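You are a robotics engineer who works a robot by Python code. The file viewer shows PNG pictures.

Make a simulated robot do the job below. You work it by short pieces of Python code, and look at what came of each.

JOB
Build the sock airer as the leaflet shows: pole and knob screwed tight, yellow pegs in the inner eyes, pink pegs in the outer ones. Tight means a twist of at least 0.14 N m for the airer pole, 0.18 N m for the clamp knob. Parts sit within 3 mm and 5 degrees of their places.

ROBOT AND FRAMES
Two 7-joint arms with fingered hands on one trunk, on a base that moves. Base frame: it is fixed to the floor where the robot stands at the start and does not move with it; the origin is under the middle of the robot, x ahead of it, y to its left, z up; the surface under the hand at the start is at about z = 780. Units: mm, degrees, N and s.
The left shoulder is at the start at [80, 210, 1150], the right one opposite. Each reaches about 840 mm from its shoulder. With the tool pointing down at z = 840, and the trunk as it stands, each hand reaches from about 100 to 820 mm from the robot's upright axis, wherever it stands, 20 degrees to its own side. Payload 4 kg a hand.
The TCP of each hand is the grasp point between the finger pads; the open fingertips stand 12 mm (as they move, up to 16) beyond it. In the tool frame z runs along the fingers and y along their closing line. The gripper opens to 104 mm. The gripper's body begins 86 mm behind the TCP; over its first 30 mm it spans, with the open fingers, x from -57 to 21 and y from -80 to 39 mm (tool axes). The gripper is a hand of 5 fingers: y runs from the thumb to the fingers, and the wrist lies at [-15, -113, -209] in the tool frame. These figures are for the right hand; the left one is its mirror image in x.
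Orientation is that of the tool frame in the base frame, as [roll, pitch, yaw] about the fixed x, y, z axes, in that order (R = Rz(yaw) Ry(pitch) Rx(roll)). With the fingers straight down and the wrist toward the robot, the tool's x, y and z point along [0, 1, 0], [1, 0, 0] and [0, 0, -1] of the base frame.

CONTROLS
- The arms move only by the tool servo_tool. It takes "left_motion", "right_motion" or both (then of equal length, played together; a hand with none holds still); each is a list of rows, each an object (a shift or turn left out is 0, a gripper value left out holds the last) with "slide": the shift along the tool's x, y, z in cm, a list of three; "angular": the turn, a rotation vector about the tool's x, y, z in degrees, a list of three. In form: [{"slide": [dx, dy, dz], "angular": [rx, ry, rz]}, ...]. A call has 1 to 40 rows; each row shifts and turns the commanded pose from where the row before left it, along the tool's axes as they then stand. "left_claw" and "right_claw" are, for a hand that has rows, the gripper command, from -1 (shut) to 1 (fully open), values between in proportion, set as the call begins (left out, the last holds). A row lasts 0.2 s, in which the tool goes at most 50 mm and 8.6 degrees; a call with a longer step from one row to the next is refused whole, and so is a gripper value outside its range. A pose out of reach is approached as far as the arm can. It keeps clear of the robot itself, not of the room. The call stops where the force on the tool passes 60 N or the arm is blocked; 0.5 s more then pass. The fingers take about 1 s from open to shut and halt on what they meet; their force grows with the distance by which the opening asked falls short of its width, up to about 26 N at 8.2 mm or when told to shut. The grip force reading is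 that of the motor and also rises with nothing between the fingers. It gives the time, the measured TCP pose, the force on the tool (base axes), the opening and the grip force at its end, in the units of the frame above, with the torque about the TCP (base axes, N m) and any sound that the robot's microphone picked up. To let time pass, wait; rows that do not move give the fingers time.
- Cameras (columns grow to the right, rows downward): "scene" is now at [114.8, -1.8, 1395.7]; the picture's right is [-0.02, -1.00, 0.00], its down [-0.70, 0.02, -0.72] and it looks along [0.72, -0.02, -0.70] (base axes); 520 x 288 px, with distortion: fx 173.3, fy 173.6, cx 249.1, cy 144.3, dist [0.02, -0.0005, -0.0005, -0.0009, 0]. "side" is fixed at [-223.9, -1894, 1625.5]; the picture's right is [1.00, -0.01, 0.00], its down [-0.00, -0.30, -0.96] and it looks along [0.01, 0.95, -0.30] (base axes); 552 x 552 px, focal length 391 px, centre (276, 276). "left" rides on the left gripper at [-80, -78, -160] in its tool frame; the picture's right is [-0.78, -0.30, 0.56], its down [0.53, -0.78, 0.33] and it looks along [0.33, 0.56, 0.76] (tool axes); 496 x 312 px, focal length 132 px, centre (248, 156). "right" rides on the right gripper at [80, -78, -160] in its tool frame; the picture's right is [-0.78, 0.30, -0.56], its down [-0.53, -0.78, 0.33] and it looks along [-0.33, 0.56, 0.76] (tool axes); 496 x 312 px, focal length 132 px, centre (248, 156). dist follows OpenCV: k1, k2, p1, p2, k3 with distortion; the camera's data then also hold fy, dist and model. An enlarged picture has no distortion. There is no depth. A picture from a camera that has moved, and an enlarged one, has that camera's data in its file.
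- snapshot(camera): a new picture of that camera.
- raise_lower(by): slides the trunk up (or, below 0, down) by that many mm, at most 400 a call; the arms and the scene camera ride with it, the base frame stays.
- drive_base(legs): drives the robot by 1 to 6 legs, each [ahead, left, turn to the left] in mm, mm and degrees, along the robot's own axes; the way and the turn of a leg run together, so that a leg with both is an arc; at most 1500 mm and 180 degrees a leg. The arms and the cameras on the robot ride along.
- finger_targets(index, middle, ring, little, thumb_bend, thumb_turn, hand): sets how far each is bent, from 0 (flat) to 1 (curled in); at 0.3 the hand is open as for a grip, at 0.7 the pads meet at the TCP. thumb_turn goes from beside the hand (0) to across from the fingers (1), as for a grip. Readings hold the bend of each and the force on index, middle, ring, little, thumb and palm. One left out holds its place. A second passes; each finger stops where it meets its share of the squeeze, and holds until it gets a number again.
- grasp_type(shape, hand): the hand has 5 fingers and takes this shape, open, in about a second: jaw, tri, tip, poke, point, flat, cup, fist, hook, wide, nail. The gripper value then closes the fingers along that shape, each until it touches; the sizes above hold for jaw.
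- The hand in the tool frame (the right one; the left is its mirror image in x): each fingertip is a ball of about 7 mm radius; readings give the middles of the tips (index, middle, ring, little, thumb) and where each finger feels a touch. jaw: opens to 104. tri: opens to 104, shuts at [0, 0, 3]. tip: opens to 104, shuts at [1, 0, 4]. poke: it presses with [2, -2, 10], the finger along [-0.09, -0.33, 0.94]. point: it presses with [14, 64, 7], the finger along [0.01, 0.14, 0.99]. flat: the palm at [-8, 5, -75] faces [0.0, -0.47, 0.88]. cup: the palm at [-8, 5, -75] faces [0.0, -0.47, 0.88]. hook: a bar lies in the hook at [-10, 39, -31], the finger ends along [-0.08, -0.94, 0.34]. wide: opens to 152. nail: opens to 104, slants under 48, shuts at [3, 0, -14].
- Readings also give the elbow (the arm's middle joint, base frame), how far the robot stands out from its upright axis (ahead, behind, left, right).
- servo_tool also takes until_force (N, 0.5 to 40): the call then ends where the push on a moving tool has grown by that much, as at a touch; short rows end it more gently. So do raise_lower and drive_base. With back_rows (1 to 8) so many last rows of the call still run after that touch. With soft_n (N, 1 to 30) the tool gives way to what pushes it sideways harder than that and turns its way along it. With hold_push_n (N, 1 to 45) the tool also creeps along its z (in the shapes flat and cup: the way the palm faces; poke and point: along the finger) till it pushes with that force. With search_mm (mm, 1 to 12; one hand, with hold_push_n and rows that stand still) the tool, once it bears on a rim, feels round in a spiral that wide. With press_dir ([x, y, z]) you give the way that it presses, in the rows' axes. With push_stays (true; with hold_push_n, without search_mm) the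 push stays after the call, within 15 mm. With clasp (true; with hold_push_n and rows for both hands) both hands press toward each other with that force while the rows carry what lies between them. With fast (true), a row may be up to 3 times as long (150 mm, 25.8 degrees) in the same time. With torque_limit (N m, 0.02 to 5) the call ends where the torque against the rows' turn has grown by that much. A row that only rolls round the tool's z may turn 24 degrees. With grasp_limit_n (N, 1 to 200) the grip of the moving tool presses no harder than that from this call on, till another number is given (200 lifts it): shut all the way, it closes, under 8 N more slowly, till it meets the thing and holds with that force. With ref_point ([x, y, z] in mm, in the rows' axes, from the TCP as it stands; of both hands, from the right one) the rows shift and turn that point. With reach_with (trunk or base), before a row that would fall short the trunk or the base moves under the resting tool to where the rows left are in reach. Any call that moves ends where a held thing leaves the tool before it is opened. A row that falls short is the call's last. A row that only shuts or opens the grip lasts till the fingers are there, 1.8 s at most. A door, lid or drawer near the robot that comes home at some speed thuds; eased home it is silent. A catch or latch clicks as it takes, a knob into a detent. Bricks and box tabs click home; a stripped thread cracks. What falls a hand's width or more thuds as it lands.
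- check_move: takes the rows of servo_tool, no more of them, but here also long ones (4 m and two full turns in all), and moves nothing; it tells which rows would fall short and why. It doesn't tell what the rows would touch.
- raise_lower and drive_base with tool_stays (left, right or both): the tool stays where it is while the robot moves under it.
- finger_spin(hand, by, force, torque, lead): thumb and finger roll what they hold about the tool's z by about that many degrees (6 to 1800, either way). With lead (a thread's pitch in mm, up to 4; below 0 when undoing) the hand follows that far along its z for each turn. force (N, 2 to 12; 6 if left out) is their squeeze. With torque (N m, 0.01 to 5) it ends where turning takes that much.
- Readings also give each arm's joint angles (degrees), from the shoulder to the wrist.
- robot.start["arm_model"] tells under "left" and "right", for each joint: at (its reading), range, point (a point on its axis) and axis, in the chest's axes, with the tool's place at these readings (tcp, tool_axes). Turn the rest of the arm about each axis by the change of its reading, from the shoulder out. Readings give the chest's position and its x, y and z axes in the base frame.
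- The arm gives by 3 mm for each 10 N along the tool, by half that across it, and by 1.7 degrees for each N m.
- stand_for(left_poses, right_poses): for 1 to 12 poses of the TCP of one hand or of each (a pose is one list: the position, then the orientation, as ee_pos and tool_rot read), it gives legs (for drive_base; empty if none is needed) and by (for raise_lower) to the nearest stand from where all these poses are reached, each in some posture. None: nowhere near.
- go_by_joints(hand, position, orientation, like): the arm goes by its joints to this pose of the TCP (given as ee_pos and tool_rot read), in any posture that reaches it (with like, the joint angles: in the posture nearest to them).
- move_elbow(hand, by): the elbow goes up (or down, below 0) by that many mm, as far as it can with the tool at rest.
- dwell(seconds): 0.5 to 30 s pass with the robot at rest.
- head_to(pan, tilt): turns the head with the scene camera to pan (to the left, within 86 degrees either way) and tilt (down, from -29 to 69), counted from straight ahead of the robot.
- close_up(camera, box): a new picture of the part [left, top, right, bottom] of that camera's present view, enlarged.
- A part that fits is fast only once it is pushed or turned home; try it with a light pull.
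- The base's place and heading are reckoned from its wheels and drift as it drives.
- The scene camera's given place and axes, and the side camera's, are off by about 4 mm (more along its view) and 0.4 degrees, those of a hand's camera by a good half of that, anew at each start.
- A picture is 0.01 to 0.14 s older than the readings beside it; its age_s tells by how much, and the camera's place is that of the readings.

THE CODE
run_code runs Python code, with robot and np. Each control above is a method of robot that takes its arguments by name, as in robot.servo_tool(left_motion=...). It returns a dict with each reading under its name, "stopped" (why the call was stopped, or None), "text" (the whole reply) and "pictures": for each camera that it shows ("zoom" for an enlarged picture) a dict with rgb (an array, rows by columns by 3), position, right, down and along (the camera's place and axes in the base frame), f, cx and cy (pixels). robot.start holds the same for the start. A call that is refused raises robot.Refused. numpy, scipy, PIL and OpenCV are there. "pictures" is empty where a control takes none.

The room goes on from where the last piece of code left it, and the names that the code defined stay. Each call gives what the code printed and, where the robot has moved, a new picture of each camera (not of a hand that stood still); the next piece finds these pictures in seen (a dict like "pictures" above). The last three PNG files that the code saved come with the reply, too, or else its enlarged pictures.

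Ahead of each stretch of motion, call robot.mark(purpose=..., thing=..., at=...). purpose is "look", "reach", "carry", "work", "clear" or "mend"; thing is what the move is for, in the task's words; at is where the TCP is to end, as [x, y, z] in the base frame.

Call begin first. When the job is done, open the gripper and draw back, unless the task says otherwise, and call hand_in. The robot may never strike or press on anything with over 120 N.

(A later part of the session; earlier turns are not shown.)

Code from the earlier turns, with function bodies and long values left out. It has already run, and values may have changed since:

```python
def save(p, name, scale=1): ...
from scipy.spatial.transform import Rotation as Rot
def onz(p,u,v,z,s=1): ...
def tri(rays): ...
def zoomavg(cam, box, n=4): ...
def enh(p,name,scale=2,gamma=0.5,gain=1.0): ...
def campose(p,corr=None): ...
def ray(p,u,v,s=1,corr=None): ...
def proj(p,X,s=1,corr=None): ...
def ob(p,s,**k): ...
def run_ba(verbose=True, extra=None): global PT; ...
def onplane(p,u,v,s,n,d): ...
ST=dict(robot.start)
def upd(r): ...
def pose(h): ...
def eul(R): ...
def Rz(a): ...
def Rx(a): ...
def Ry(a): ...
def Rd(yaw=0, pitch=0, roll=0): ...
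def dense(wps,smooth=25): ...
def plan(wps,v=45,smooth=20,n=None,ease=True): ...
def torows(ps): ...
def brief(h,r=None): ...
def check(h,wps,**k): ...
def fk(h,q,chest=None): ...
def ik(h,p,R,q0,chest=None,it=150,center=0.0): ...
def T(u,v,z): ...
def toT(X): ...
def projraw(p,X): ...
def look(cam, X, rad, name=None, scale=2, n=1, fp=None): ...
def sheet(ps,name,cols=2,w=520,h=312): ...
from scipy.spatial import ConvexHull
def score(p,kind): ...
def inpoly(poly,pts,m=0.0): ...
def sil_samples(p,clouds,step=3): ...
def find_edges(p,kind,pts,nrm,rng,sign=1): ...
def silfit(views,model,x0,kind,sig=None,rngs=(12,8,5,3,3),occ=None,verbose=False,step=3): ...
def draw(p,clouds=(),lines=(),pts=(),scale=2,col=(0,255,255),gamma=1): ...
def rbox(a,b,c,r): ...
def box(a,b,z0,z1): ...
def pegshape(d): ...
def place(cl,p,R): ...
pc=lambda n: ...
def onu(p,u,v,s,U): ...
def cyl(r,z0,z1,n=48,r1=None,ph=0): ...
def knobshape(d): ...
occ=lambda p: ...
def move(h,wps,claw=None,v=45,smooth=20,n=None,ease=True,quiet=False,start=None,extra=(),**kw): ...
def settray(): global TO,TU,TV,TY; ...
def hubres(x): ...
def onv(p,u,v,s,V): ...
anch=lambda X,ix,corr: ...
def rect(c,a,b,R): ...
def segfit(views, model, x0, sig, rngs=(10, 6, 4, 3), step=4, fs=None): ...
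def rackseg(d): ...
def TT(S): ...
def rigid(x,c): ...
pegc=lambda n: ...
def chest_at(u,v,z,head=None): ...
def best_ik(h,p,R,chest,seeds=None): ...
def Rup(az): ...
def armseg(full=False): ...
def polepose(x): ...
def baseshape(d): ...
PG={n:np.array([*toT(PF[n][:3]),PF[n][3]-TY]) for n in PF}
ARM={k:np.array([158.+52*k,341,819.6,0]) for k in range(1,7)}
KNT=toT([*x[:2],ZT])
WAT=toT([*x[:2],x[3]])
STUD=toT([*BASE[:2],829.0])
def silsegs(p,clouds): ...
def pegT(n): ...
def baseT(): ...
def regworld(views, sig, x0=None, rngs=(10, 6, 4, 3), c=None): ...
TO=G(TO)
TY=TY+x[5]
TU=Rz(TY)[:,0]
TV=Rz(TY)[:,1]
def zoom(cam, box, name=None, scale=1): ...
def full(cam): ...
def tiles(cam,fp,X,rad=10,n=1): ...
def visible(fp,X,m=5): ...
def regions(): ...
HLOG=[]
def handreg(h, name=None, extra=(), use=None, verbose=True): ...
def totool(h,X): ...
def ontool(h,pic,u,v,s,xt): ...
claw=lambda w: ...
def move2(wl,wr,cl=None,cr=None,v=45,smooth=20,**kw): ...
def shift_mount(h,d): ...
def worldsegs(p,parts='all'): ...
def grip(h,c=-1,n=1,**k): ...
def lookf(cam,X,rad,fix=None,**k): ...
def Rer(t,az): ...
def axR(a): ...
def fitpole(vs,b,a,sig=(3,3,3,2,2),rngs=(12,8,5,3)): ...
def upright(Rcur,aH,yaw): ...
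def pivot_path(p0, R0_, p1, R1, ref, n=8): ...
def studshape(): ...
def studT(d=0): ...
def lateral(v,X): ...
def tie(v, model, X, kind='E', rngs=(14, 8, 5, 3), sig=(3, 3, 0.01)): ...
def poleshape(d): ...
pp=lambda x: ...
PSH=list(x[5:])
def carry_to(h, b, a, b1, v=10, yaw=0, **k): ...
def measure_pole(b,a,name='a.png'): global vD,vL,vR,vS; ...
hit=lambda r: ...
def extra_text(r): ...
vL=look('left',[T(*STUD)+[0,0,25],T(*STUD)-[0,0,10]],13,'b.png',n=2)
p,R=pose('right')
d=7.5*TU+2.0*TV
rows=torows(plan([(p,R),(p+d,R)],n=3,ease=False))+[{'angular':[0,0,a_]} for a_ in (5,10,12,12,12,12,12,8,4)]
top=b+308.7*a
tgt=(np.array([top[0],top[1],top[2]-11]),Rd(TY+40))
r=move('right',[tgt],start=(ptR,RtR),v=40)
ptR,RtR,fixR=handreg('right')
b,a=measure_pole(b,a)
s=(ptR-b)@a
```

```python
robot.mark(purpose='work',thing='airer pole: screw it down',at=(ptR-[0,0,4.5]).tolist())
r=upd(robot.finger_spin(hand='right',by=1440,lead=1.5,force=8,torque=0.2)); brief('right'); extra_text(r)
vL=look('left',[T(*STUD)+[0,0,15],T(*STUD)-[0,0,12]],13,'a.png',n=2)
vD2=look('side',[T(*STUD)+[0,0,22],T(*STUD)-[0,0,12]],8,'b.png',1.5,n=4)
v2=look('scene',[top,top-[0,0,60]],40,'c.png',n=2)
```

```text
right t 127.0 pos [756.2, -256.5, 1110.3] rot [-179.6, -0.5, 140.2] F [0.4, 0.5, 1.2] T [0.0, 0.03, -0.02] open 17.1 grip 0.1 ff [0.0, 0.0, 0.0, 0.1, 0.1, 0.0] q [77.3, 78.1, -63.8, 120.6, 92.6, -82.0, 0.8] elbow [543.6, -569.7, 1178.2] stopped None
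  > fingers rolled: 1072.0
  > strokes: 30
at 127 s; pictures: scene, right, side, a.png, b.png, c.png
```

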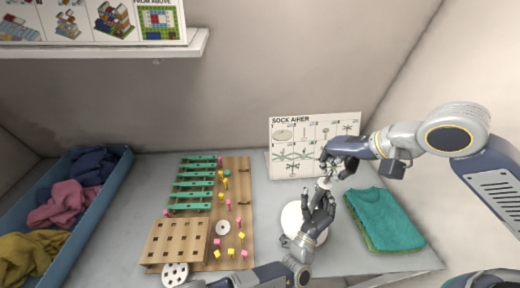

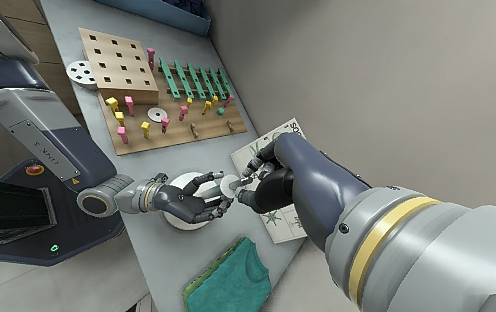

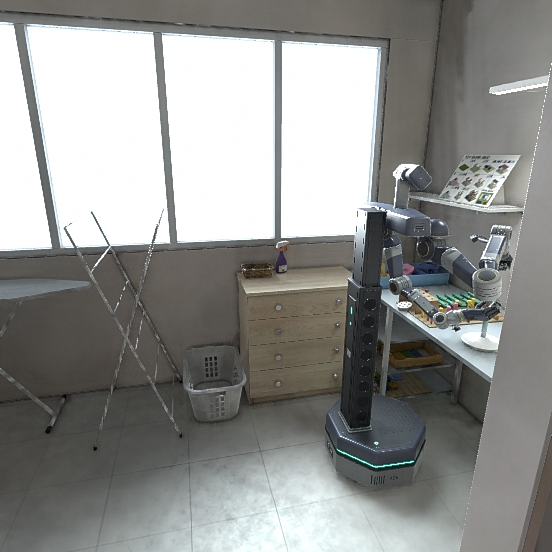

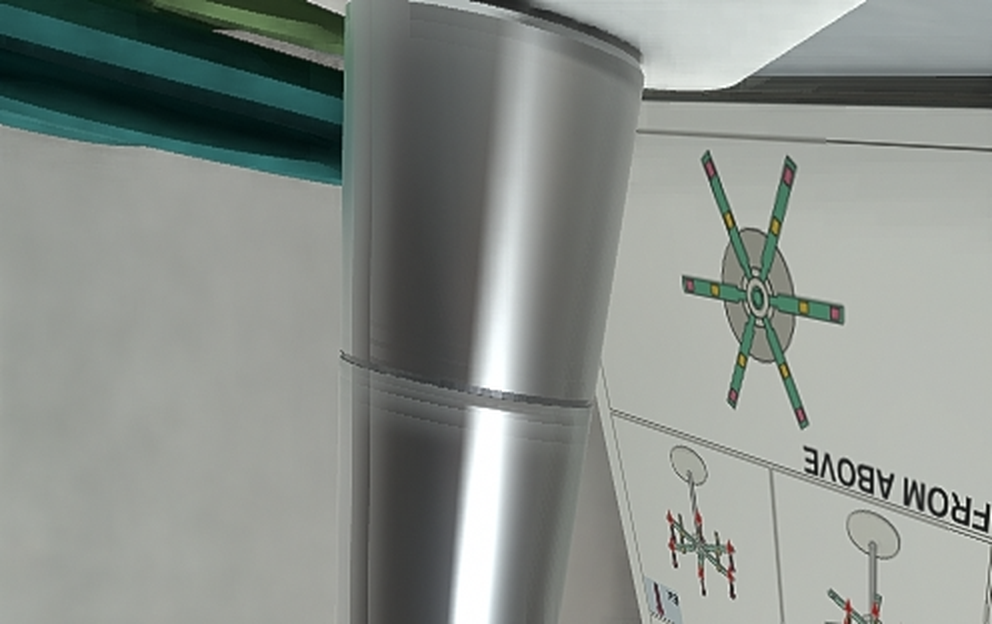

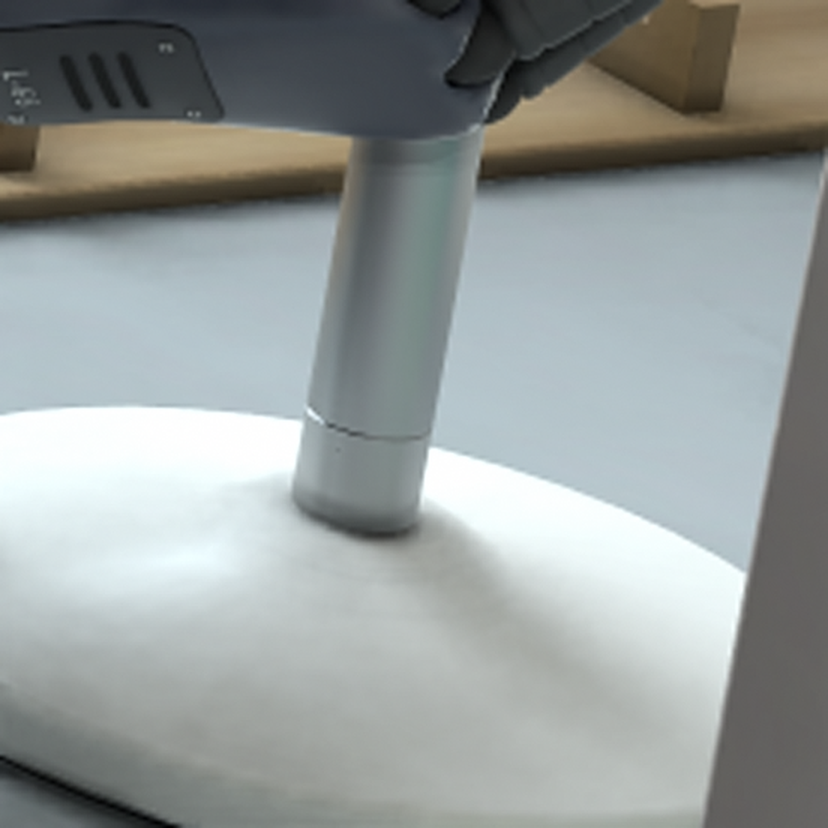

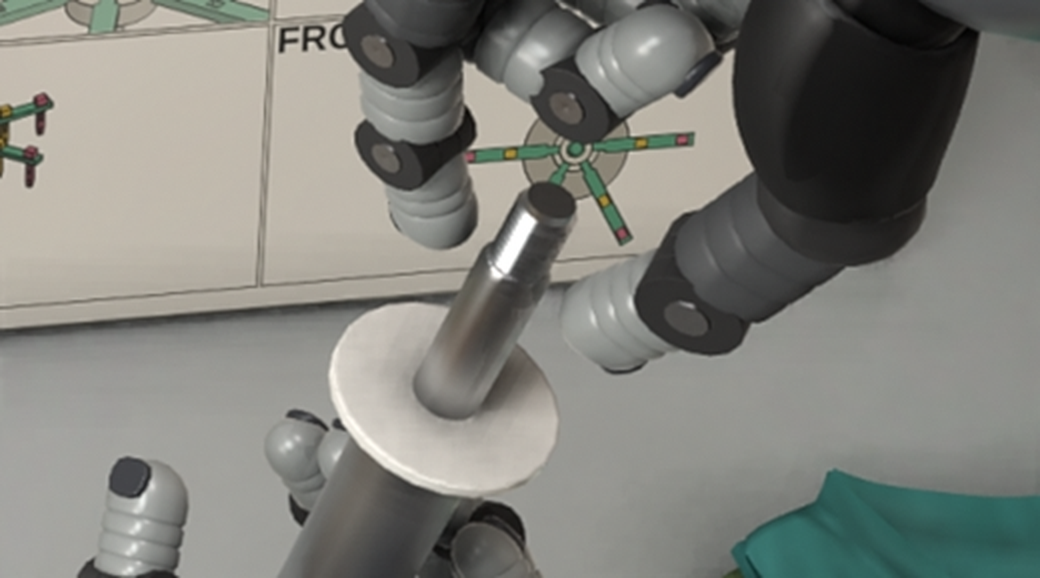

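```python
r=upd(robot.finger_spin(hand='right',by=500,lead=1.5,force=10,torque=0.2)); brief('right'); extra_text(r); print({k:v for k,v in r.items() if not k.startswith(('left','right','pictures','text'))})
vL=look('left',[T(*STUD)+[0,0,15],T(*STUD)-[0,0,12]],13,'a.png',n=2)
```

```text
right t 186.0 pos [756.6, -253.1, 1115.1] rot [179.4, -0.6, 51.8] F [1.4, 1.2, 1.7] T [-0.02, -0.02, 0.03] open 1.9 grip 5.2 ff [4.6, 0.1, 0.0, 0.0, 3.3, 0.1] q [48.5, 100.9, -74.8, 125.6, 74.7, -116.2, 118.0] elbow [665.4, -492.9, 1298.2] stopped the grip shut on nothing
  > fingers rolled: 477.0
  > strokes: 11
  > stopped: the grip shut on nothing
{'stopped': 'the grip shut on nothing', 't': 186.0, 'trunk travel left (down, up)': [-623.0, 217.0], 'robot x, y, heading': [335.9, -101.0, 9.5], 'stands out': [442.0, 270.0, 299.0, 506.0], 'chest position': [336.9, -99.4, 1249.7], 'chest axes': [[0.9859, 0.1673, -0.0011], [-0.1673, 0.9859, 0.0006], [0.0012, -0.0004, 1.0]], 'head pan, tilt': [-1.3, 44.2], 'fingers rolled': 477.0, 'strokes': 11}
at 186 s; pictures: scene, right, side, a.png
```

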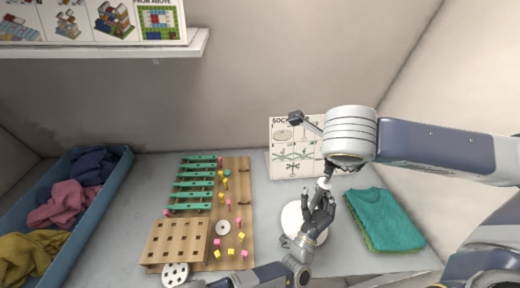

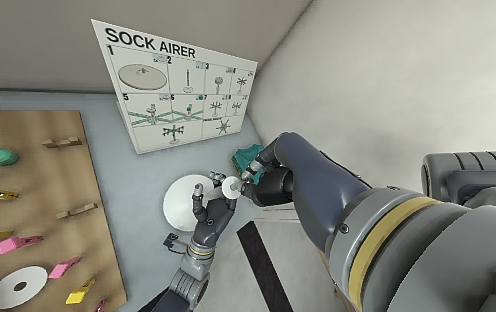

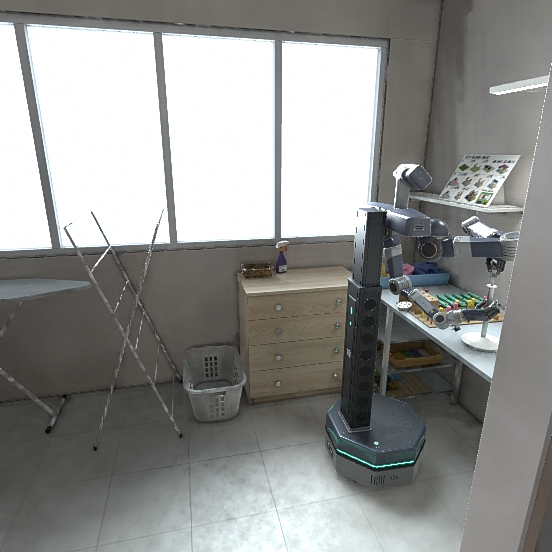

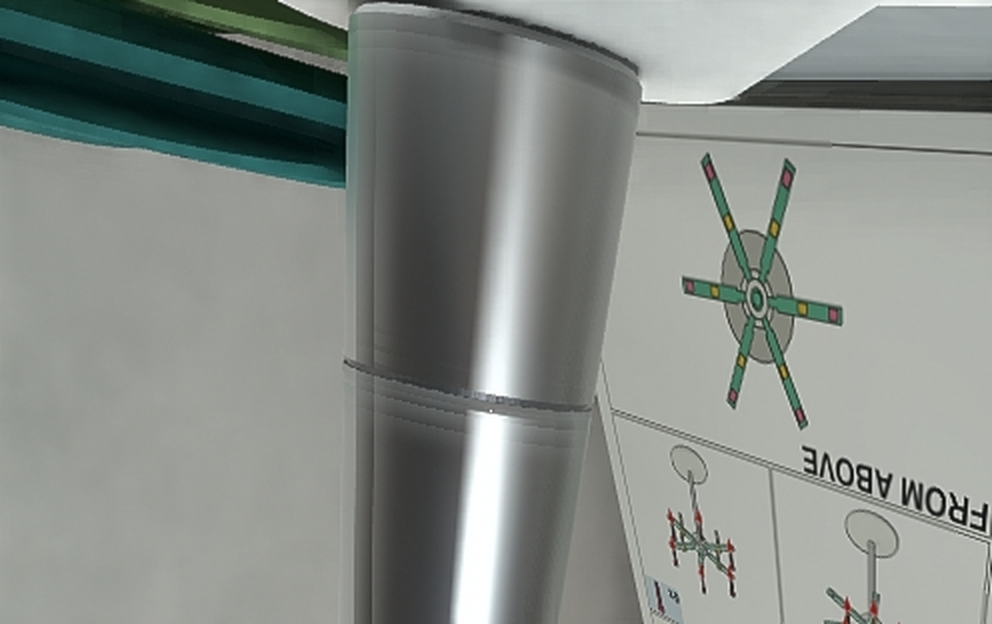

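```python
print(ST['right_fingertips'])
robot.mark(purpose='mend',thing='airer pole: grip anew by the collar to tighten',at=T(146,-202,1063).tolist())
p,R=pose('right')
r=move('right',[(p+[0,0,4],R),(p+[0,0,30],R),(T(146,-202,1150),Rd(TY+60))],claw=claw(40),v=45,smooth=8,extra=()) if False else None
r=grip('right',claw(36))
r=move('right',[(p+[0,0,25],R),(T(146,-202,1150),Rd(TY+55))],v=45,smooth=8)
r=upd(robot.grasp_type(shape='tri',hand='right')); print(ST['right_fingertips'])
def fitairer(vs,x0=None):
    def mod(x):
        c=T(x[0],x[1],0)
        return place([np.vstack([cyl(90,781,790,96),cyl(88,793,793.01,96)])],c,np.eye(3))+place(poleshape(PSH),c+[0,0,x[2]],np.eye(3))
    x,info=silfit(vs,mod,[STUD[0],STUD[1],814] if x0 is None else x0,'E',sig=[4,4,2],rngs=(20,12,6,4,3)); return x,info,mod(x)
vs=[look('scene',T(STUD[0],STUD[1],785),100,n=2),look('scene',[T(*STUD)+[0,0,200],T(*STUD)+[0,0,295]],25,n=2),look('side',T(STUD[0],STUD[1],800),95,n=2)]
ptR,RtR,fixR=handreg('right',use=(0,1,2,3)); vs.append(lookf('right',[T(*STUD)+[0,0,200],T(*STUD)+[0,0,295]],25,fixR,n=2))
x,info,cl=fitairer(vs); print(x,x[:2]-STUD[:2],info); AIR=x
sheet([draw(v,cl,scale=1) for v in vs],'a.png')
```

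```text
[[0.9, 9.4, 4.3], [-8.8, -4.3, -51.6], [-25.1, -7.3, -60.2], [-36.2, -6.6, -66.2], [-0.3, -9.6, 3.9]]
right t 187.4 pos [756.8, -253.0, 1117.0] rot [179.4, -0.5, 51.8] F [0.9, 0.9, -0.3] T [-0.03, -0.03, -0.01] open 36.9 grip 0.0 ff [0.0, 0.0, 0.0, 0.0, 0.0, 0.0] q [48.5, 100.9, -74.7, 125.6, 74.8, -116.3, 118.0] elbow [665.4, -492.9, 1298.2] stopped None
[[-0.4, 25.2, 4.8], [-8.4, -3.4, -46.5], [-24.3, -6.9, -55.6], [-37.1, -7.5, -62.1], [0.1, -25.3, 4.2]] None
  > right joints allow a turn about the tool's z of: [0.0, -210.0]
16 rows; err [  0.74   4.22 -33.  ] [   0.72   -0.54 -103.07]
right t 187.7 pos [756.9, -252.9, 1117.0] rot [179.4, -0.5, 51.8] F [-0.6, -0.6, 0.0] T [0.05, -0.01, 0.01] open 37.4 grip 0.1 ff [0.0, 0.1, 0.1, 0.0, 0.0, 0.0] q [48.5, 100.9, -74.7, 125.6, 74.8, -116.3, 118.0] elbow [665.4, -492.9, 1298.2] stopped None
[[7.9, 56.1, 3.7], [-10.0, 52.8, 4.6], [-25.1, -6.6, -55.1], [-37.1, -7.5, -62.1], [0.2, -58.5, 1.1]]
right true-read [-4.12  8.77  2.57] [-1.45 -0.59  0.1 ] in tool [ 4.37 -8.63 -2.62] {'n': [301, 58], 'med': 0.69, 'sd': array([0.82, 0.74, 0.84, 0.13, 0.17, 0.09])}
[ 146.09 -201.91  813.15] [ 0.19 -0.02] {'n': [250, 197, 446, 195], 'med': 0.7175062861758235, 'sd': array([0.04, 0.05, 0.18])}
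at 190 s; pictures: scene, right, side, a.png
```

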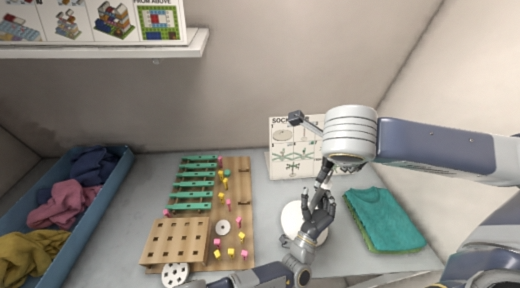

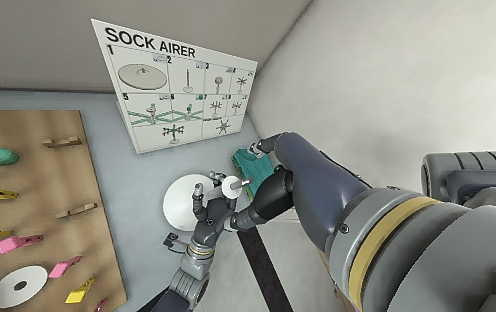

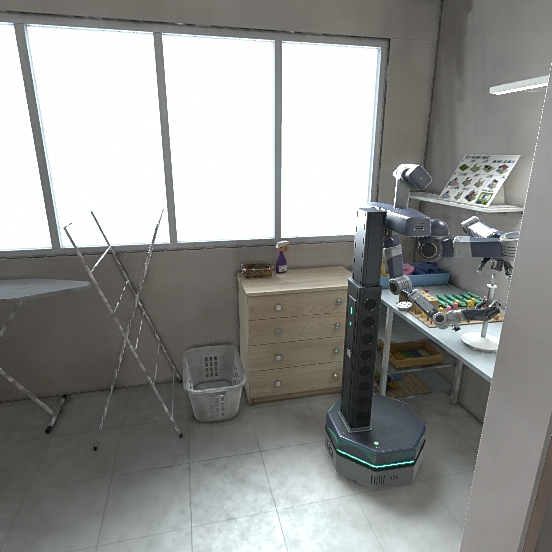

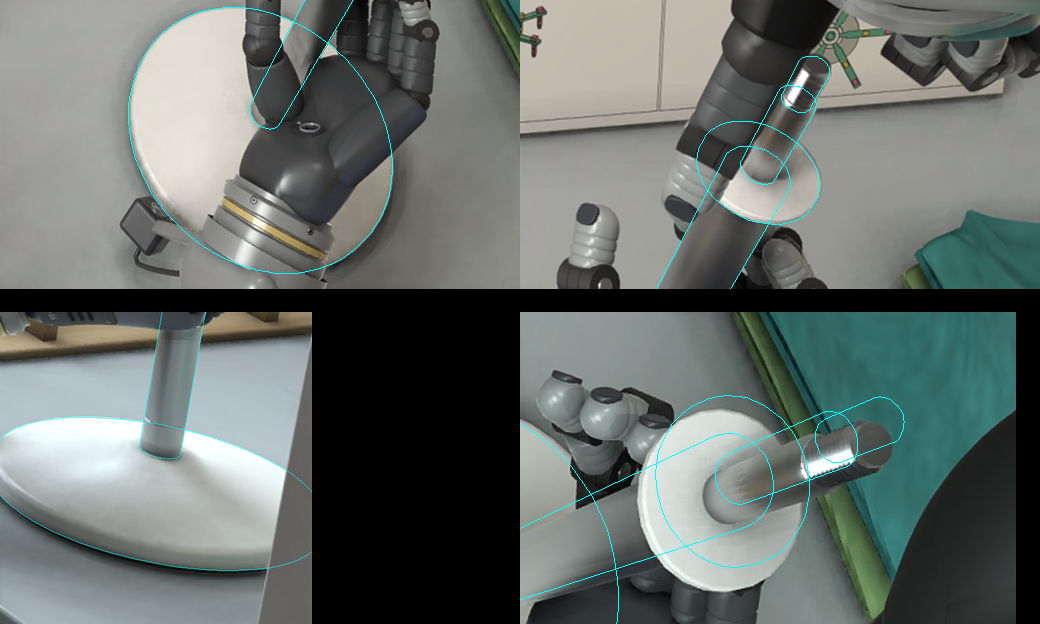

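```python
def move(h,wps,claw=None,v=45,smooth=20,n=None,ease=True,quiet=False,start=None,extra=(),**kw):
    ps=plan([start or pose(h)]+list(wps),v=v,smooth=smooth,n=n,ease=ease); rows=torows(ps)+list(extra)
    a={h+'_motion':rows}
    if 'reach_with' not in kw:
        t=robot.check_move(**a)['text']
        if 'every row is in reach' not in t: raise RuntimeError(t)
    if claw is not None: a[h+'_claw']=claw
    r=upd(robot.servo_tool(**a,**kw))
    p,R=pose(h); e=p-wps[-1][0]; er=Rot.from_matrix(R@wps[-1][1].T).as_rotvec(degrees=True)
    if not quiet: print(len(rows),'rows; err',e,er); brief(h); extra_text(r)
    if not r['stopped'] and not any(k in kw for k in('hold_push_n','until_force','soft_n')) and (np.linalg.norm(e)>9 or np.linalg.norm(er)>3): raise RuntimeError('fell short: '+r['text'][-500:])
    return r
p,R=pose('right')
check('right',[(p+[0,0,25],R),(T(146,-202,1150),Rd(TY+55))],smooth=8)
check('right',[(T(146,-202,1110),Rd(TY+10)),(T(146,-202,1080),Rd(TY+55))],smooth=8)
sheet([full('scene')],'a.png',1,520,288)
```

```text
16 rows right hand would fall short: row 1, 2 (row 1: the arm would meet the robot's body; short by 16.0 mm and 0.0 degrees; another posture of the arm reaches the last pose; with reach_with the robot looks for a place from which the rows are in reach)
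right fingertips at the last pose, as now bent (base frame): [[772.0, -203.0, 1145.0], [788.0, -208.0, 1145.0], [775.0, -274.0, 1204.0], [785.0, -280.0, 1211.0], [729.0, -310.0, 1148.0]]
16 rows every row is in reach
right fingertips at the last pose, as now bent (base frame): [[772.0, -203.0, 1075.0], [788.0, -208.0, 1075.0], [775.0, -274.0, 1134.0], [785.0, -280.0, 1141.0], [729.0, -310.0, 1078.0]]
at 192 s; pictures: scene, side, a.png
```

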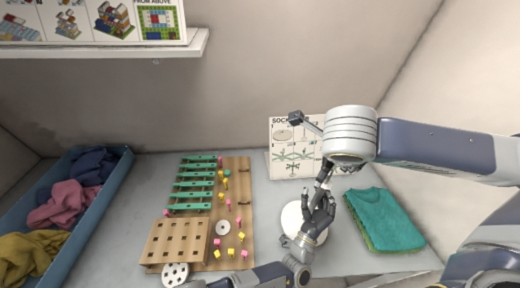

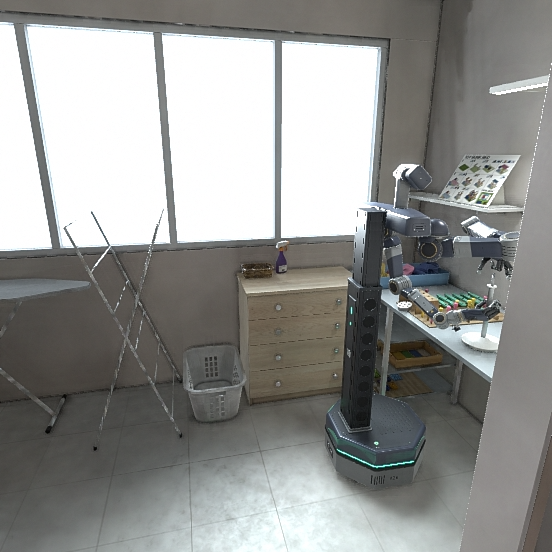

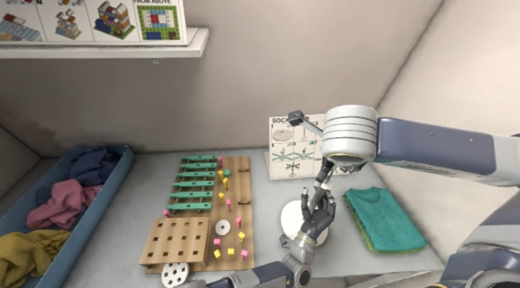

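```python
HLOG.pop()
r=move('right',[(T(146,-202,1112),Rd(TY+10)),(T(146,-202,1085),Rd(TY+55))],smooth=8,claw=claw(60))
ptR,RtR,fixR=handreg('right','a.png'); print(toT(ptR),ST['right_fingertips'])
tips=[ptR+RtR@t for t in ST['right_fingertips']]
draw(look('scene',[ptR+[0,0,50],ptR-[0,0,30]],45,n=2),cl,pts=tips).save('b.png')
```

```text
16 rows; err [-0.96 -0.88 -0.7 ] [0.04 0.09 0.03]
right t 197.8 pos [755.2, -258.0, 1084.3] rot [180.0, -0.1, 154.9] F [-0.2, 0.3, -1.0] T [-0.01, -0.02, 0.02] open 59.3 grip 0.2 ff [0.0, 0.0, 0.1, 0.0, 0.0, 0.0] q [78.6, 76.6, -69.6, 116.2, 99.0, -79.2, -19.4] elbow [538.4, -568.9, 1171.1] stopped None
  > right joints allow a turn about the tool's z of: [110.0, -130.0]
right true-read [-0.18 -0.05 -2.  ] [-0.    0.08  0.08] in tool [ 0.14 -0.12  2.  ] {'n': [605, 591, 997, 554, 185], 'med': 0.19, 'sd': array([0.16, 0.15, 0.22, 0.03, 0.02, 0.01])}
[ 144.71 -202.72 1082.3 ] [[8.7, 36.5, 4.6], [-8.4, 36.5, 4.1], [-25.1, -6.6, -55.1], [-35.6, -7.8, -61.7], [-0.5, -37.3, 2.9]]
at 198 s; pictures: scene, right, side, a.png, b.png
```

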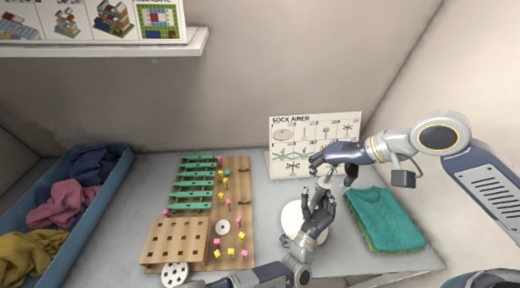

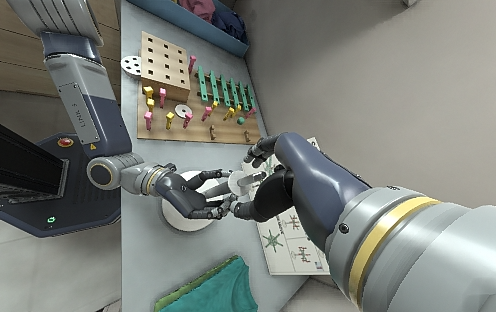

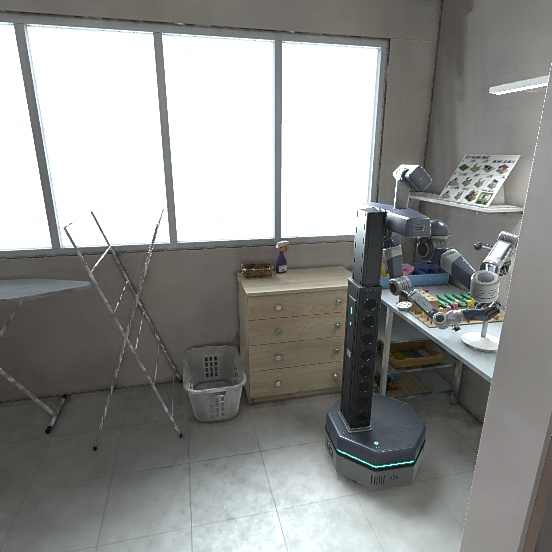

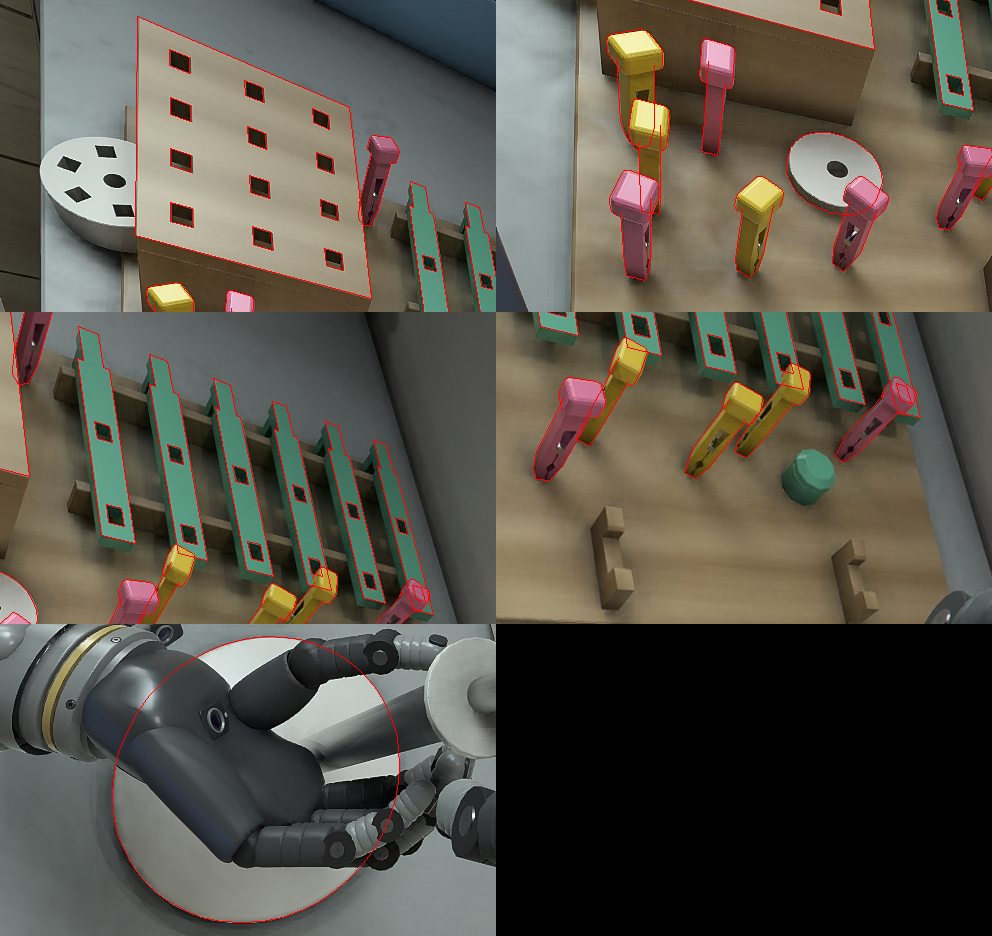

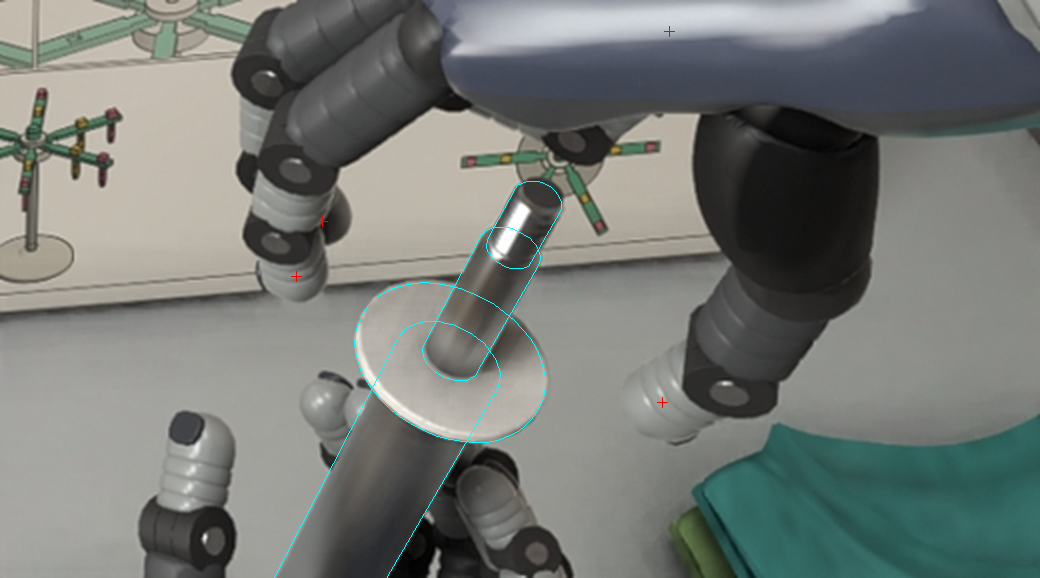

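```python
r=move('right',[(T(146.1,-201.9,1065.8),Rd(TY+55))],start=(ptR,RtR),v=10)
r=grip('right',-1,grasp_limit_n=22)
robot.mark(purpose='work',thing='airer pole: tighten',at=T(146.1,-201.9,1065.8).tolist())
r=upd(robot.servo_tool(right_motion=[{'angular':[0,0,2.5]}]*30,torque_limit=0.22)); brief('right'); extra_text(r); print(r.get('right_touch'),ST['right_fingertips'])
draw(look('scene',[ptR+[0,0,30],ptR-[0,0,40]],45,n=2)).save('b.png')
```

```text
2 rows; err [-1.35  0.8   1.2 ] [0.08 0.18 0.03]
right t 198.5 pos [754.9, -256.2, 1067.0] rot [180.0, -0.2, 154.9] F [-0.2, -0.3, -0.2] T [0.0, 0.01, 0.0] open 59.3 grip 0.0 ff [0.0, 0.0, 0.0, 0.0, 0.0, 0.1] q [79.4, 74.2, -73.1, 116.6, 96.0, -77.2, -20.6] elbow [531.7, -567.5, 1160.0] stopped None
  > right joints allow a turn about the tool's z of: [130.0, -150.0]
right t 200.6 pos [755.1, -256.5, 1066.8] rot [-179.9, -0.1, 154.8] F [-1.7, -0.8, 2.6] T [-0.02, 0.05, -0.05] open 30.0 grip 21.9 ff [10.4, 8.7, 0.0, 0.0, 21.3, 0.1] q [79.3, 74.2, -73.2, 116.5, 95.9, -77.2, -20.6] elbow [531.7, -567.5, 1160.0] stopped None
[[10.2, 21.1, 4.2], [-10.5, 21.2, 2.3], [-24.7, -7.6, -63.2], [-35.7, -6.5, -68.4], [-0.5, -25.3, 2.7]] [[7.6, 17.1, 4.1], [-7.8, 16.8, 2.8], None, None, [0.5, -20.7, 3.3]]
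  > right joints allow a turn about the tool's z of: [130.0, -150.0]
right t 204.1 pos [755.0, -256.3, 1067.1] rot [-179.9, 0.0, 135.5] F [-0.1, -0.3, 0.6] T [0.0, 0.03, 0.22] open 28.5 grip 21.2 ff [13.4, 8.9, 0.0, 0.0, 21.5, 0.1] q [81.7, 76.1, -74.5, 124.6, 84.0, -73.6, 4.5] elbow [521.8, -576.4, 1170.8] stopped stopped in row 9 (right hand): the torque grew by the amount asked; the commanded pose is now the measured one
  > right joints allow a turn about the tool's z of: [110.0, -170.0]
  > stopped in row 9 (right hand): the torque grew by the amount asked; the commanded pose is now the measured one
[[8.2, 16.6, 3.8], [-7.4, 16.6, 3.9], None, None, [-0.6, -21.2, 2.9]] [[7.7, 21.3, 4.3], [-10.1, 21.4, 4.1], [-25.7, -3.4, -65.9], [-36.7, -5.1, -69.0], [-0.5, -25.3, 2.7]]
at 204 s; pictures: scene, right, side, b.png
```

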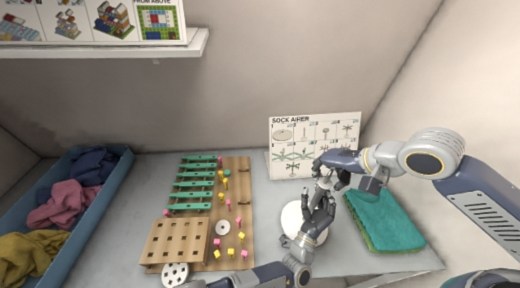

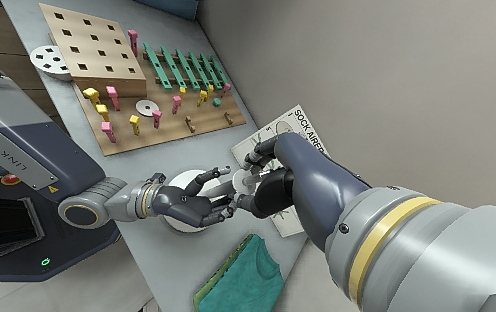

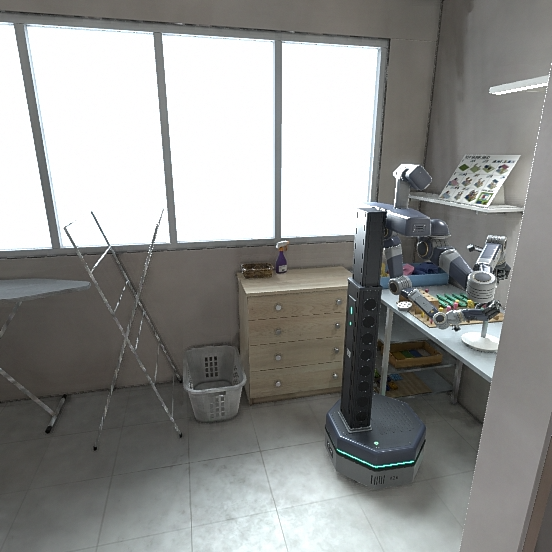

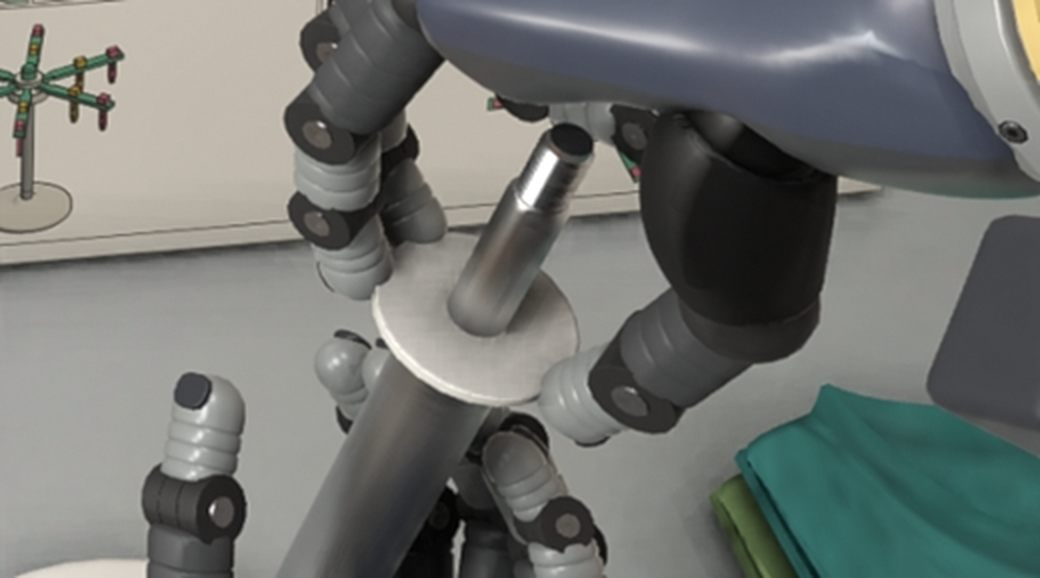

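```python
from scipy.spatial import cKDTree
def chain(pts,rs,step=6):
    out=[]
    for (a,b),(ra,rb) in zip(zip(pts[:-1],pts[1:]),zip(rs[:-1],rs[1:])):
        a=np.array(a,float);b=np.array(b,float); n=max(int(np.linalg.norm(b-a)/step),1)
        out+=[[*(a+(b-a)*t),ra+(rb-ra)*t] for t in np.linspace(0,1,n+1)]
    return out
def handspheres(h,shape,w):
    f=w/2+7.3; S=[]; G=[]
    def add(c,g): S.extend(c); G.extend([g]*len(c))
    add(chain([(10,-31,-95),(8,-33-0.04*w,-70),(5,-36-0.09*w,-48)],[17,17,13])+chain([(5,-36-0.09*w,-48),(2,-19-0.35*w,-17)],[12,11]),'thumb')
    add(chain([(2,-19-0.35*w,-17),(0,-f-0.7,2.8)],[10,9.3],4),'thumbtip')
    xi={'tip':0,'nail':0,'tri':8.5,'jaw':6}[shape]
    add(chain([(14,26,-77),((14+xi)/2,27+0.16*w,-34-0.03*w),(xi+1.5,16+0.34*w,-12)],[13,10.5,9]),'index'); add(chain([(xi+1.5,16+0.34*w,-12),(xi,f,4)],[8.7,8],4),'indextip')
    openf={'tip':[],'nail':[],'tri':[0],'jaw':[0,1,2]}[shape]
    for i,(xm,ym,zm,xt,zt) in enumerate([(-6,33,-78,-11 if shape=='jaw' else -8.5,4),(-26,28,-80,-28,0),(-46,18,-88,-43,-14)]):
        if i in openf: add(chain([(xm,ym,zm),((xm+xt)/2,ym+4+0.26*w,zt-38-0.06*w),(xt,20+0.42*w,zt-16),(xt,f,zt)],[13,10.5,9,8]),'fingers')
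        else: add(chain([(xm,ym,zm),(xt+2,ym-4,zm+47-5*i),(xt+2,1-2*i,zm+48-6*i),(xt+2,-4-2*i,zm+31-3*i)],[13,10.5,9.5,8]),'curled')
    for x in (5,-15,-37): add(chain([(x,-35,-118),(x,16,-88)],[21,19],12),'palm')
    add(chain([(-15,-58,-135),(-15,-87,-175),(-15,-113,-209)],[42,45,58],15),'wrist'); add([[80,-80,-165,27]]+chain([(30,-85,-170),(80,-85,-170)],[13,13],10),'camera')
    S=np.array(S,float)
    if h=='left': S[:,0]*=-1
    return S,np.array(G)
def surf(cloud,step=3):
    hull=ConvexHull(cloud); P=[]
    for s in hull.simplices:
        a,b,c=cloud[s]; n=int(max(np.linalg.norm(b-a),np.linalg.norm(c-a),np.linalg.norm(c-b))/step)+1
        i,j=np.meshgrid(np.arange(n+1),np.arange(n+1)); k=i+j<=n; P.append(a+np.outer(i[k]/n,b-a)+np.outer(j[k]/n,c-a))
    P=np.concatenate(P); _,k=np.unique((P/(step*0.7)).round().astype(int),axis=0,return_index=True); return P[k]
def abox(u0,u1,v0,v1,z0,z1): return np.array([[u,v,z] for u in(u0,u1) for v in(v0,v1) for z in(z0,z1)],float)
PEGSURF=np.concatenate([surf(c,2) for c in [box(20,15,-14,0),box(13,8,-80,-14)]])
ARMSOLID=[abox(-7,24,-7,7,-10,0),abox(24,174,-11,11,-10,0),abox(-4.5,4.5,-4.5,4.5,-30,-10)]
ARMSURF=np.concatenate([surf(c,3) for c in ARMSOLID])
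OBST={}
def setobst(n,P): OBST[n]=cKDTree(P)   # points in the tray frame
for n in PG: setobst(n,PEGSURF@Rz(PG[n][3]).T+PG[n][:3])
for k,x in ARM.items(): setobst('A%d'%k,ARMSURF@Rz(x[3]-90).T+x[:3])
setobst('rack',np.concatenate([surf(abox(11.6,145.5,159.2,351.2,850,860)),surf(abox(11.6,145.5,159.2,167,786,850)),surf(abox(11.6,145.5,343,351.2,786,850))]))
setobst('rails',np.concatenate([surf(abox(185,490,v-3.5,v+3.5,786,809.5)) for v in (206,312)]+[surf(abox(u-5,u+5,8,58,786,809)) for u in (217,402)]))
setobst('knob',surf(cyl(15.4,786,812.5,12))+[*KNT[:2],0]); setobst('washer',surf(cyl(28,786,796,24))+[*WAT[:2],0])
AX=np.array([AIR[0],AIR[1],0]); ZP=AIR[2]
setobst('pole',np.concatenate([surf(c+[0,0,ZP]) for c in poleshape(PSH)])+AX); setobst('base',surf(np.vstack([cyl(90,781,793,32),cyl(15,813,813.1,32)]),5)+AX)
setobst('leaflet',surf(np.array([[343,-92,780],[362,-505,780],[494,-82,1044],[510,-490,1047],[495,-82,780],[510,-490,780]],float),8))
setobst('shelf',np.concatenate([surf(abox(305,548,105,900,1340,1362),10),surf(abox(335,548,205,230,1315,1340),10)]))
setobst('tub',surf(abox(-40,500,560,800,780,930),12))
def clear(h,poses,shape,w,held=None,skip=(),elbow=True,show=4,groups=None):
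    S,G=handspheres(h,shape,w); res={}; q=ST[h+'_joint angles']; Mi=Rz(-TY)
    if held is not None: S=np.vstack([S,np.c_[held,np.zeros(len(held))]]); G=np.concatenate([G,['held']*len(held)])
    if groups is not None: k=np.isin(G,groups); S,G=S[k],G[k]
    for i,(p,R) in enumerate(poses):
        X=np.c_[S[:,:3]@R.T+p,S[:,3]]; g=G
        if elbow:
            q,e,pts=ik(h,p,R,q); c=np.array(chain([pts[5],pts[3],pts[1]],[50,60,50],25)); X=np.vstack([X,c]); g=np.concatenate([G,['arm']*len(c)])
        Y=(X[:,:3]-TO)@Mi.T
        D={n:t.query(Y,distance_upper_bound=160)[0]-X[:,3] for n,t in OBST.items() if n not in skip}
        ontray=(Y[:,0]>-8)&(Y[:,0]<490)&(Y[:,1]>-8)&(Y[:,1]<366)
        if 'table' not in skip: D['table']=np.hypot(np.clip(-40-0.04*Y[:,1]-Y[:,0],0,None),np.clip(Y[:,2]-np.where(ontray,786,780),0,None))-X[:,3]
        D['wall']=551-0.043*Y[:,1]-Y[:,0]-X[:,3]; D['rwall']=Y[:,1]+672-X[:,3]
        for n,d in D.items():
            k=d.argmin()
            if n not in res or d[k]<res[n][0]: res[n]=(round(float(d[k]),1),str(g[k]),i)
    out=sorted(res.items(),key=lambda a:a[1][0])
    if show: print('clear:',out[:show])
    return out
print('wall',toT([1047.7-5,368.8,0]),toT([1146.5-5,-71.5,0]),toT([814-5,-698,0]),toT([239-5,-800,0]))
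p,R=pose('left'); aH=R.T@[0,0,1]; c=R.T@(T(AX[0],AX[1],p[2])-p); print('axis in hand',c,aH)
for az in range(120,260,20):
    d=Rz(TY+az)[:,0]; print(az,end=' '); clear('left',[(p+d*s+[0,0,s*0.5],R) for s in range(8,90,8)],'jaw',95,show=3)
qh,e,pts=best_ik('left',T(-16,254,880),Rd(TY+90,0,-8),None); print(qh,e,toT(pts[3]))
```

```text
wall [535.58 365.54   0.  ] [557.45 -85.18   0.  ] [ 122.49 -645.41    0.  ] [-461.49 -647.35    0.  ]
axis in hand [ 20.18  -1.45 -22.7 ] [ 0.73 -0.15  0.66]
120 clear: [('pole', (-10.9, 'index', 2)), ('base', (21.1, 'camera', 0)), ('table', (24.5, 'camera', 0))]
140 clear: [('pole', (-8.9, 'index', 4)), ('base', (21.1, 'camera', 0)), ('table', (24.5, 'camera', 0))]
160 clear: [('pole', (1.4, 'index', 0)), ('base', (20.5, 'camera', 0)), ('table', (24.5, 'camera', 0))]
180 clear: [('pole', (4.1, 'index', 0)), ('base', (19.4, 'camera', 0)), ('table', (24.5, 'camera', 0))]
200 clear: [('pole', (6.5, 'index', 0)), ('base', (18.2, 'camera', 0)), ('table', (24.5, 'camera', 0))]
220 clear: [('pole', (8.1, 'index', 0)), ('base', (16.8, 'camera', 0)), ('table', (24.5, 'camera', 0))]
240 clear: [('pole', (-2.7, 'thumbtip', 6)), ('base', (15.6, 'camera', 0)), ('table', (24.5, 'camera', 0))]
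[ 28.65 -43.31 -42.07 130.93 -64.7  -89.15  93.33] 6.597850911282711e-10 [-357.16  142.5  1039.58]
at 204 s; pictures: none, as the robot has not moved
```

```python
def circ(r,z,n=36):
    a=np.arange(n+1)*2*np.pi/n; P=np.stack([r*np.cos(a),r*np.sin(a),0*a+z],1); return list(zip(P[:-1],P[1:]))
HD=[40,22,26,10,6.2]
def hubseg(d=HD,rim=True):
    S=(circ(d[0],0,48) if rim else [])+circ(d[4],0,12)
    for k in range(6): S+=rect(Rz(60*k)@[d[2],0,0],d[3],d[3],Rz(60*k))
    return np.array(S)
ptR,RtR,fixR=handreg('right')
hs=[look('scene',T(-12,254,800),48,n=3),lookf('right',T(-12,254,800),48,fixR,n=3),look('side',T(-12,254,800),48,n=3)]
sheet(hs,'a.png')
hp=lambda x:(T(*x[:3]),Rz(TY)@Rx(x[3])@Ry(x[4])@Rz(x[5]))
best=None
for y0 in range(0,60,10):
    x,info=segfit(hs[:2],lambda x: hubseg()@hp(x)[1].T+hp(x)[0],[-13,254,806.5,0,-7,y0],[4,4,2,2,2,10],rngs=(16,10,6,3))
    q=sum(info['n'])/(0.3+info['med'])
    if best is None or q>best[0]: best=(q,x,info)
x,info=segfit(hs[:2],lambda x: hubseg(x[6:])@hp(x)[1].T+hp(x)[0],[*best[1],*HD],[4,4,2,2,2,10,1,1,1,1,1],rngs=(5,3,3)); print(x,info)
HUB=x[:6]; HD=list(x[6:])
sheet([draw(v,lines=hubseg(HD)@hp(x)[1].T+hp(x)[0],scale=1) for v in hs],'a.png')
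```

```text
right true-read [-0.02 -0.75 -0.76] [-0.01  0.05  0.03] in tool [-0.51 -0.55  0.76] {'n': [673, 457, 1015, 480, 141], 'med': 0.2, 'sd': array([0.15, 0.14, 0.23, 0.03, 0.02, 0.01])}
[ -9.25 253.38 807.46  -0.35   1.89  -2.93  39.26  22.    25.49   9.75   4.97] {'n': [191, 210], 'med': 1.67, 'sd': array([0.1 , 0.21, 0.26, 0.38, 0.45, 0.38, 0.14, 1.  , 0.12, 0.17, 0.23])}
at 204 s; pictures: a.png
```

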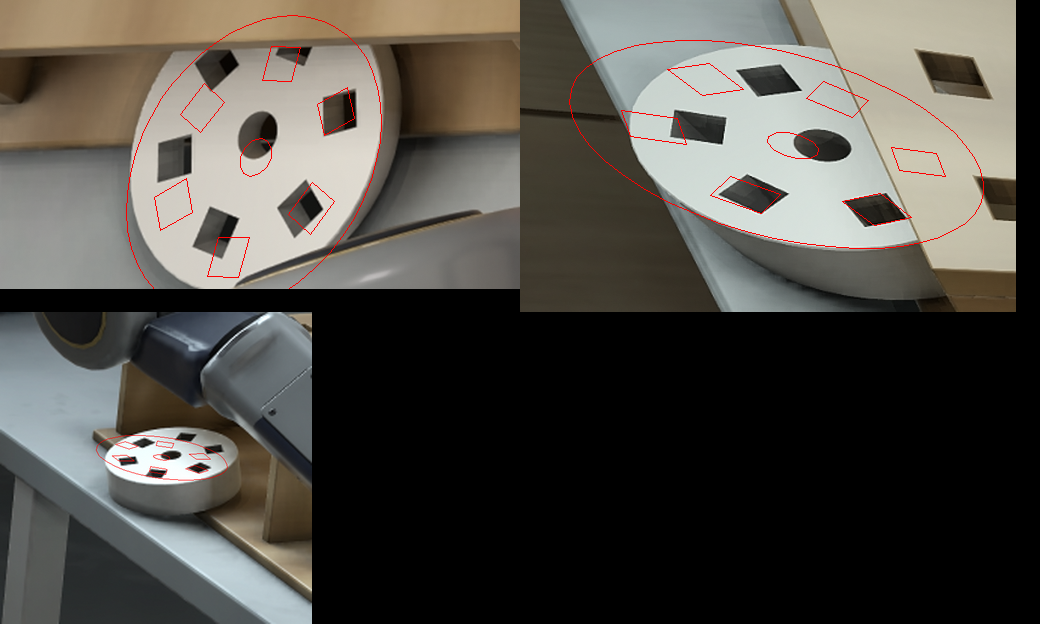

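```python
k=552/312
c,res=tri([ray(hs[0],257,134),ray(hs[1],303,145),ray(hs[2],171*k,143*k)]); c=toT(c); print(c,res)
s1=toT(tri([ray(hs[0],340,111),ray(hs[1],357,210)])[0]); s2=toT(tri([ray(hs[0],175,158),ray(hs[1],249,80)])[0]); s3=toT(tri([ray(hs[0],300,208),ray(hs[1],233,194)])[0]); print(s1-c,s2-c,s3-c)
y0=np.degrees(np.arctan2(*(s2-s1)[[1,0]]))%60
HD=[40,22,26,10,6.2]
x,info=segfit(hs,lambda x: hubseg(HD)@hp(x)[1].T+hp(x)[0],[*c,0,-7,y0],[2,2,2,2,2,5],rngs=(8,6,3))
x,info=segfit(hs,lambda x: hubseg(x[6:])@hp(x)[1].T+hp(x)[0],[*x,*HD],[4,4,2,2,2,10,1,1,1,1,1],rngs=(5,3,3)); print(x,info)
HUB=x[:6]; HD=list(x[6:])
sheet([draw(v,lines=hubseg(HD)@hp(x)[1].T+hp(x)[0],scale=1) for v in hs],'a.png')
```

```text
[ -2.92 254.35 808.31] [0.3073059533782306, 0.23569476249835117, 0.27820473783460486]
[  5.17 -25.33   0.5 ] [-5.42 25.55 -1.55] [-19.33 -17.13  -4.76]
[ -3.18 254.44 807.84  -0.19 -12.79  41.57  39.85  22.    26.1   10.54   6.4 ] {'n': [354, 336, 255], 'med': 0.37, 'sd': array([0.04, 0.06, 0.07, 0.12, 0.13, 0.1 , 0.06, 1.  , 0.05, 0.06, 0.07])}
at 204 s; pictures: a.png
```

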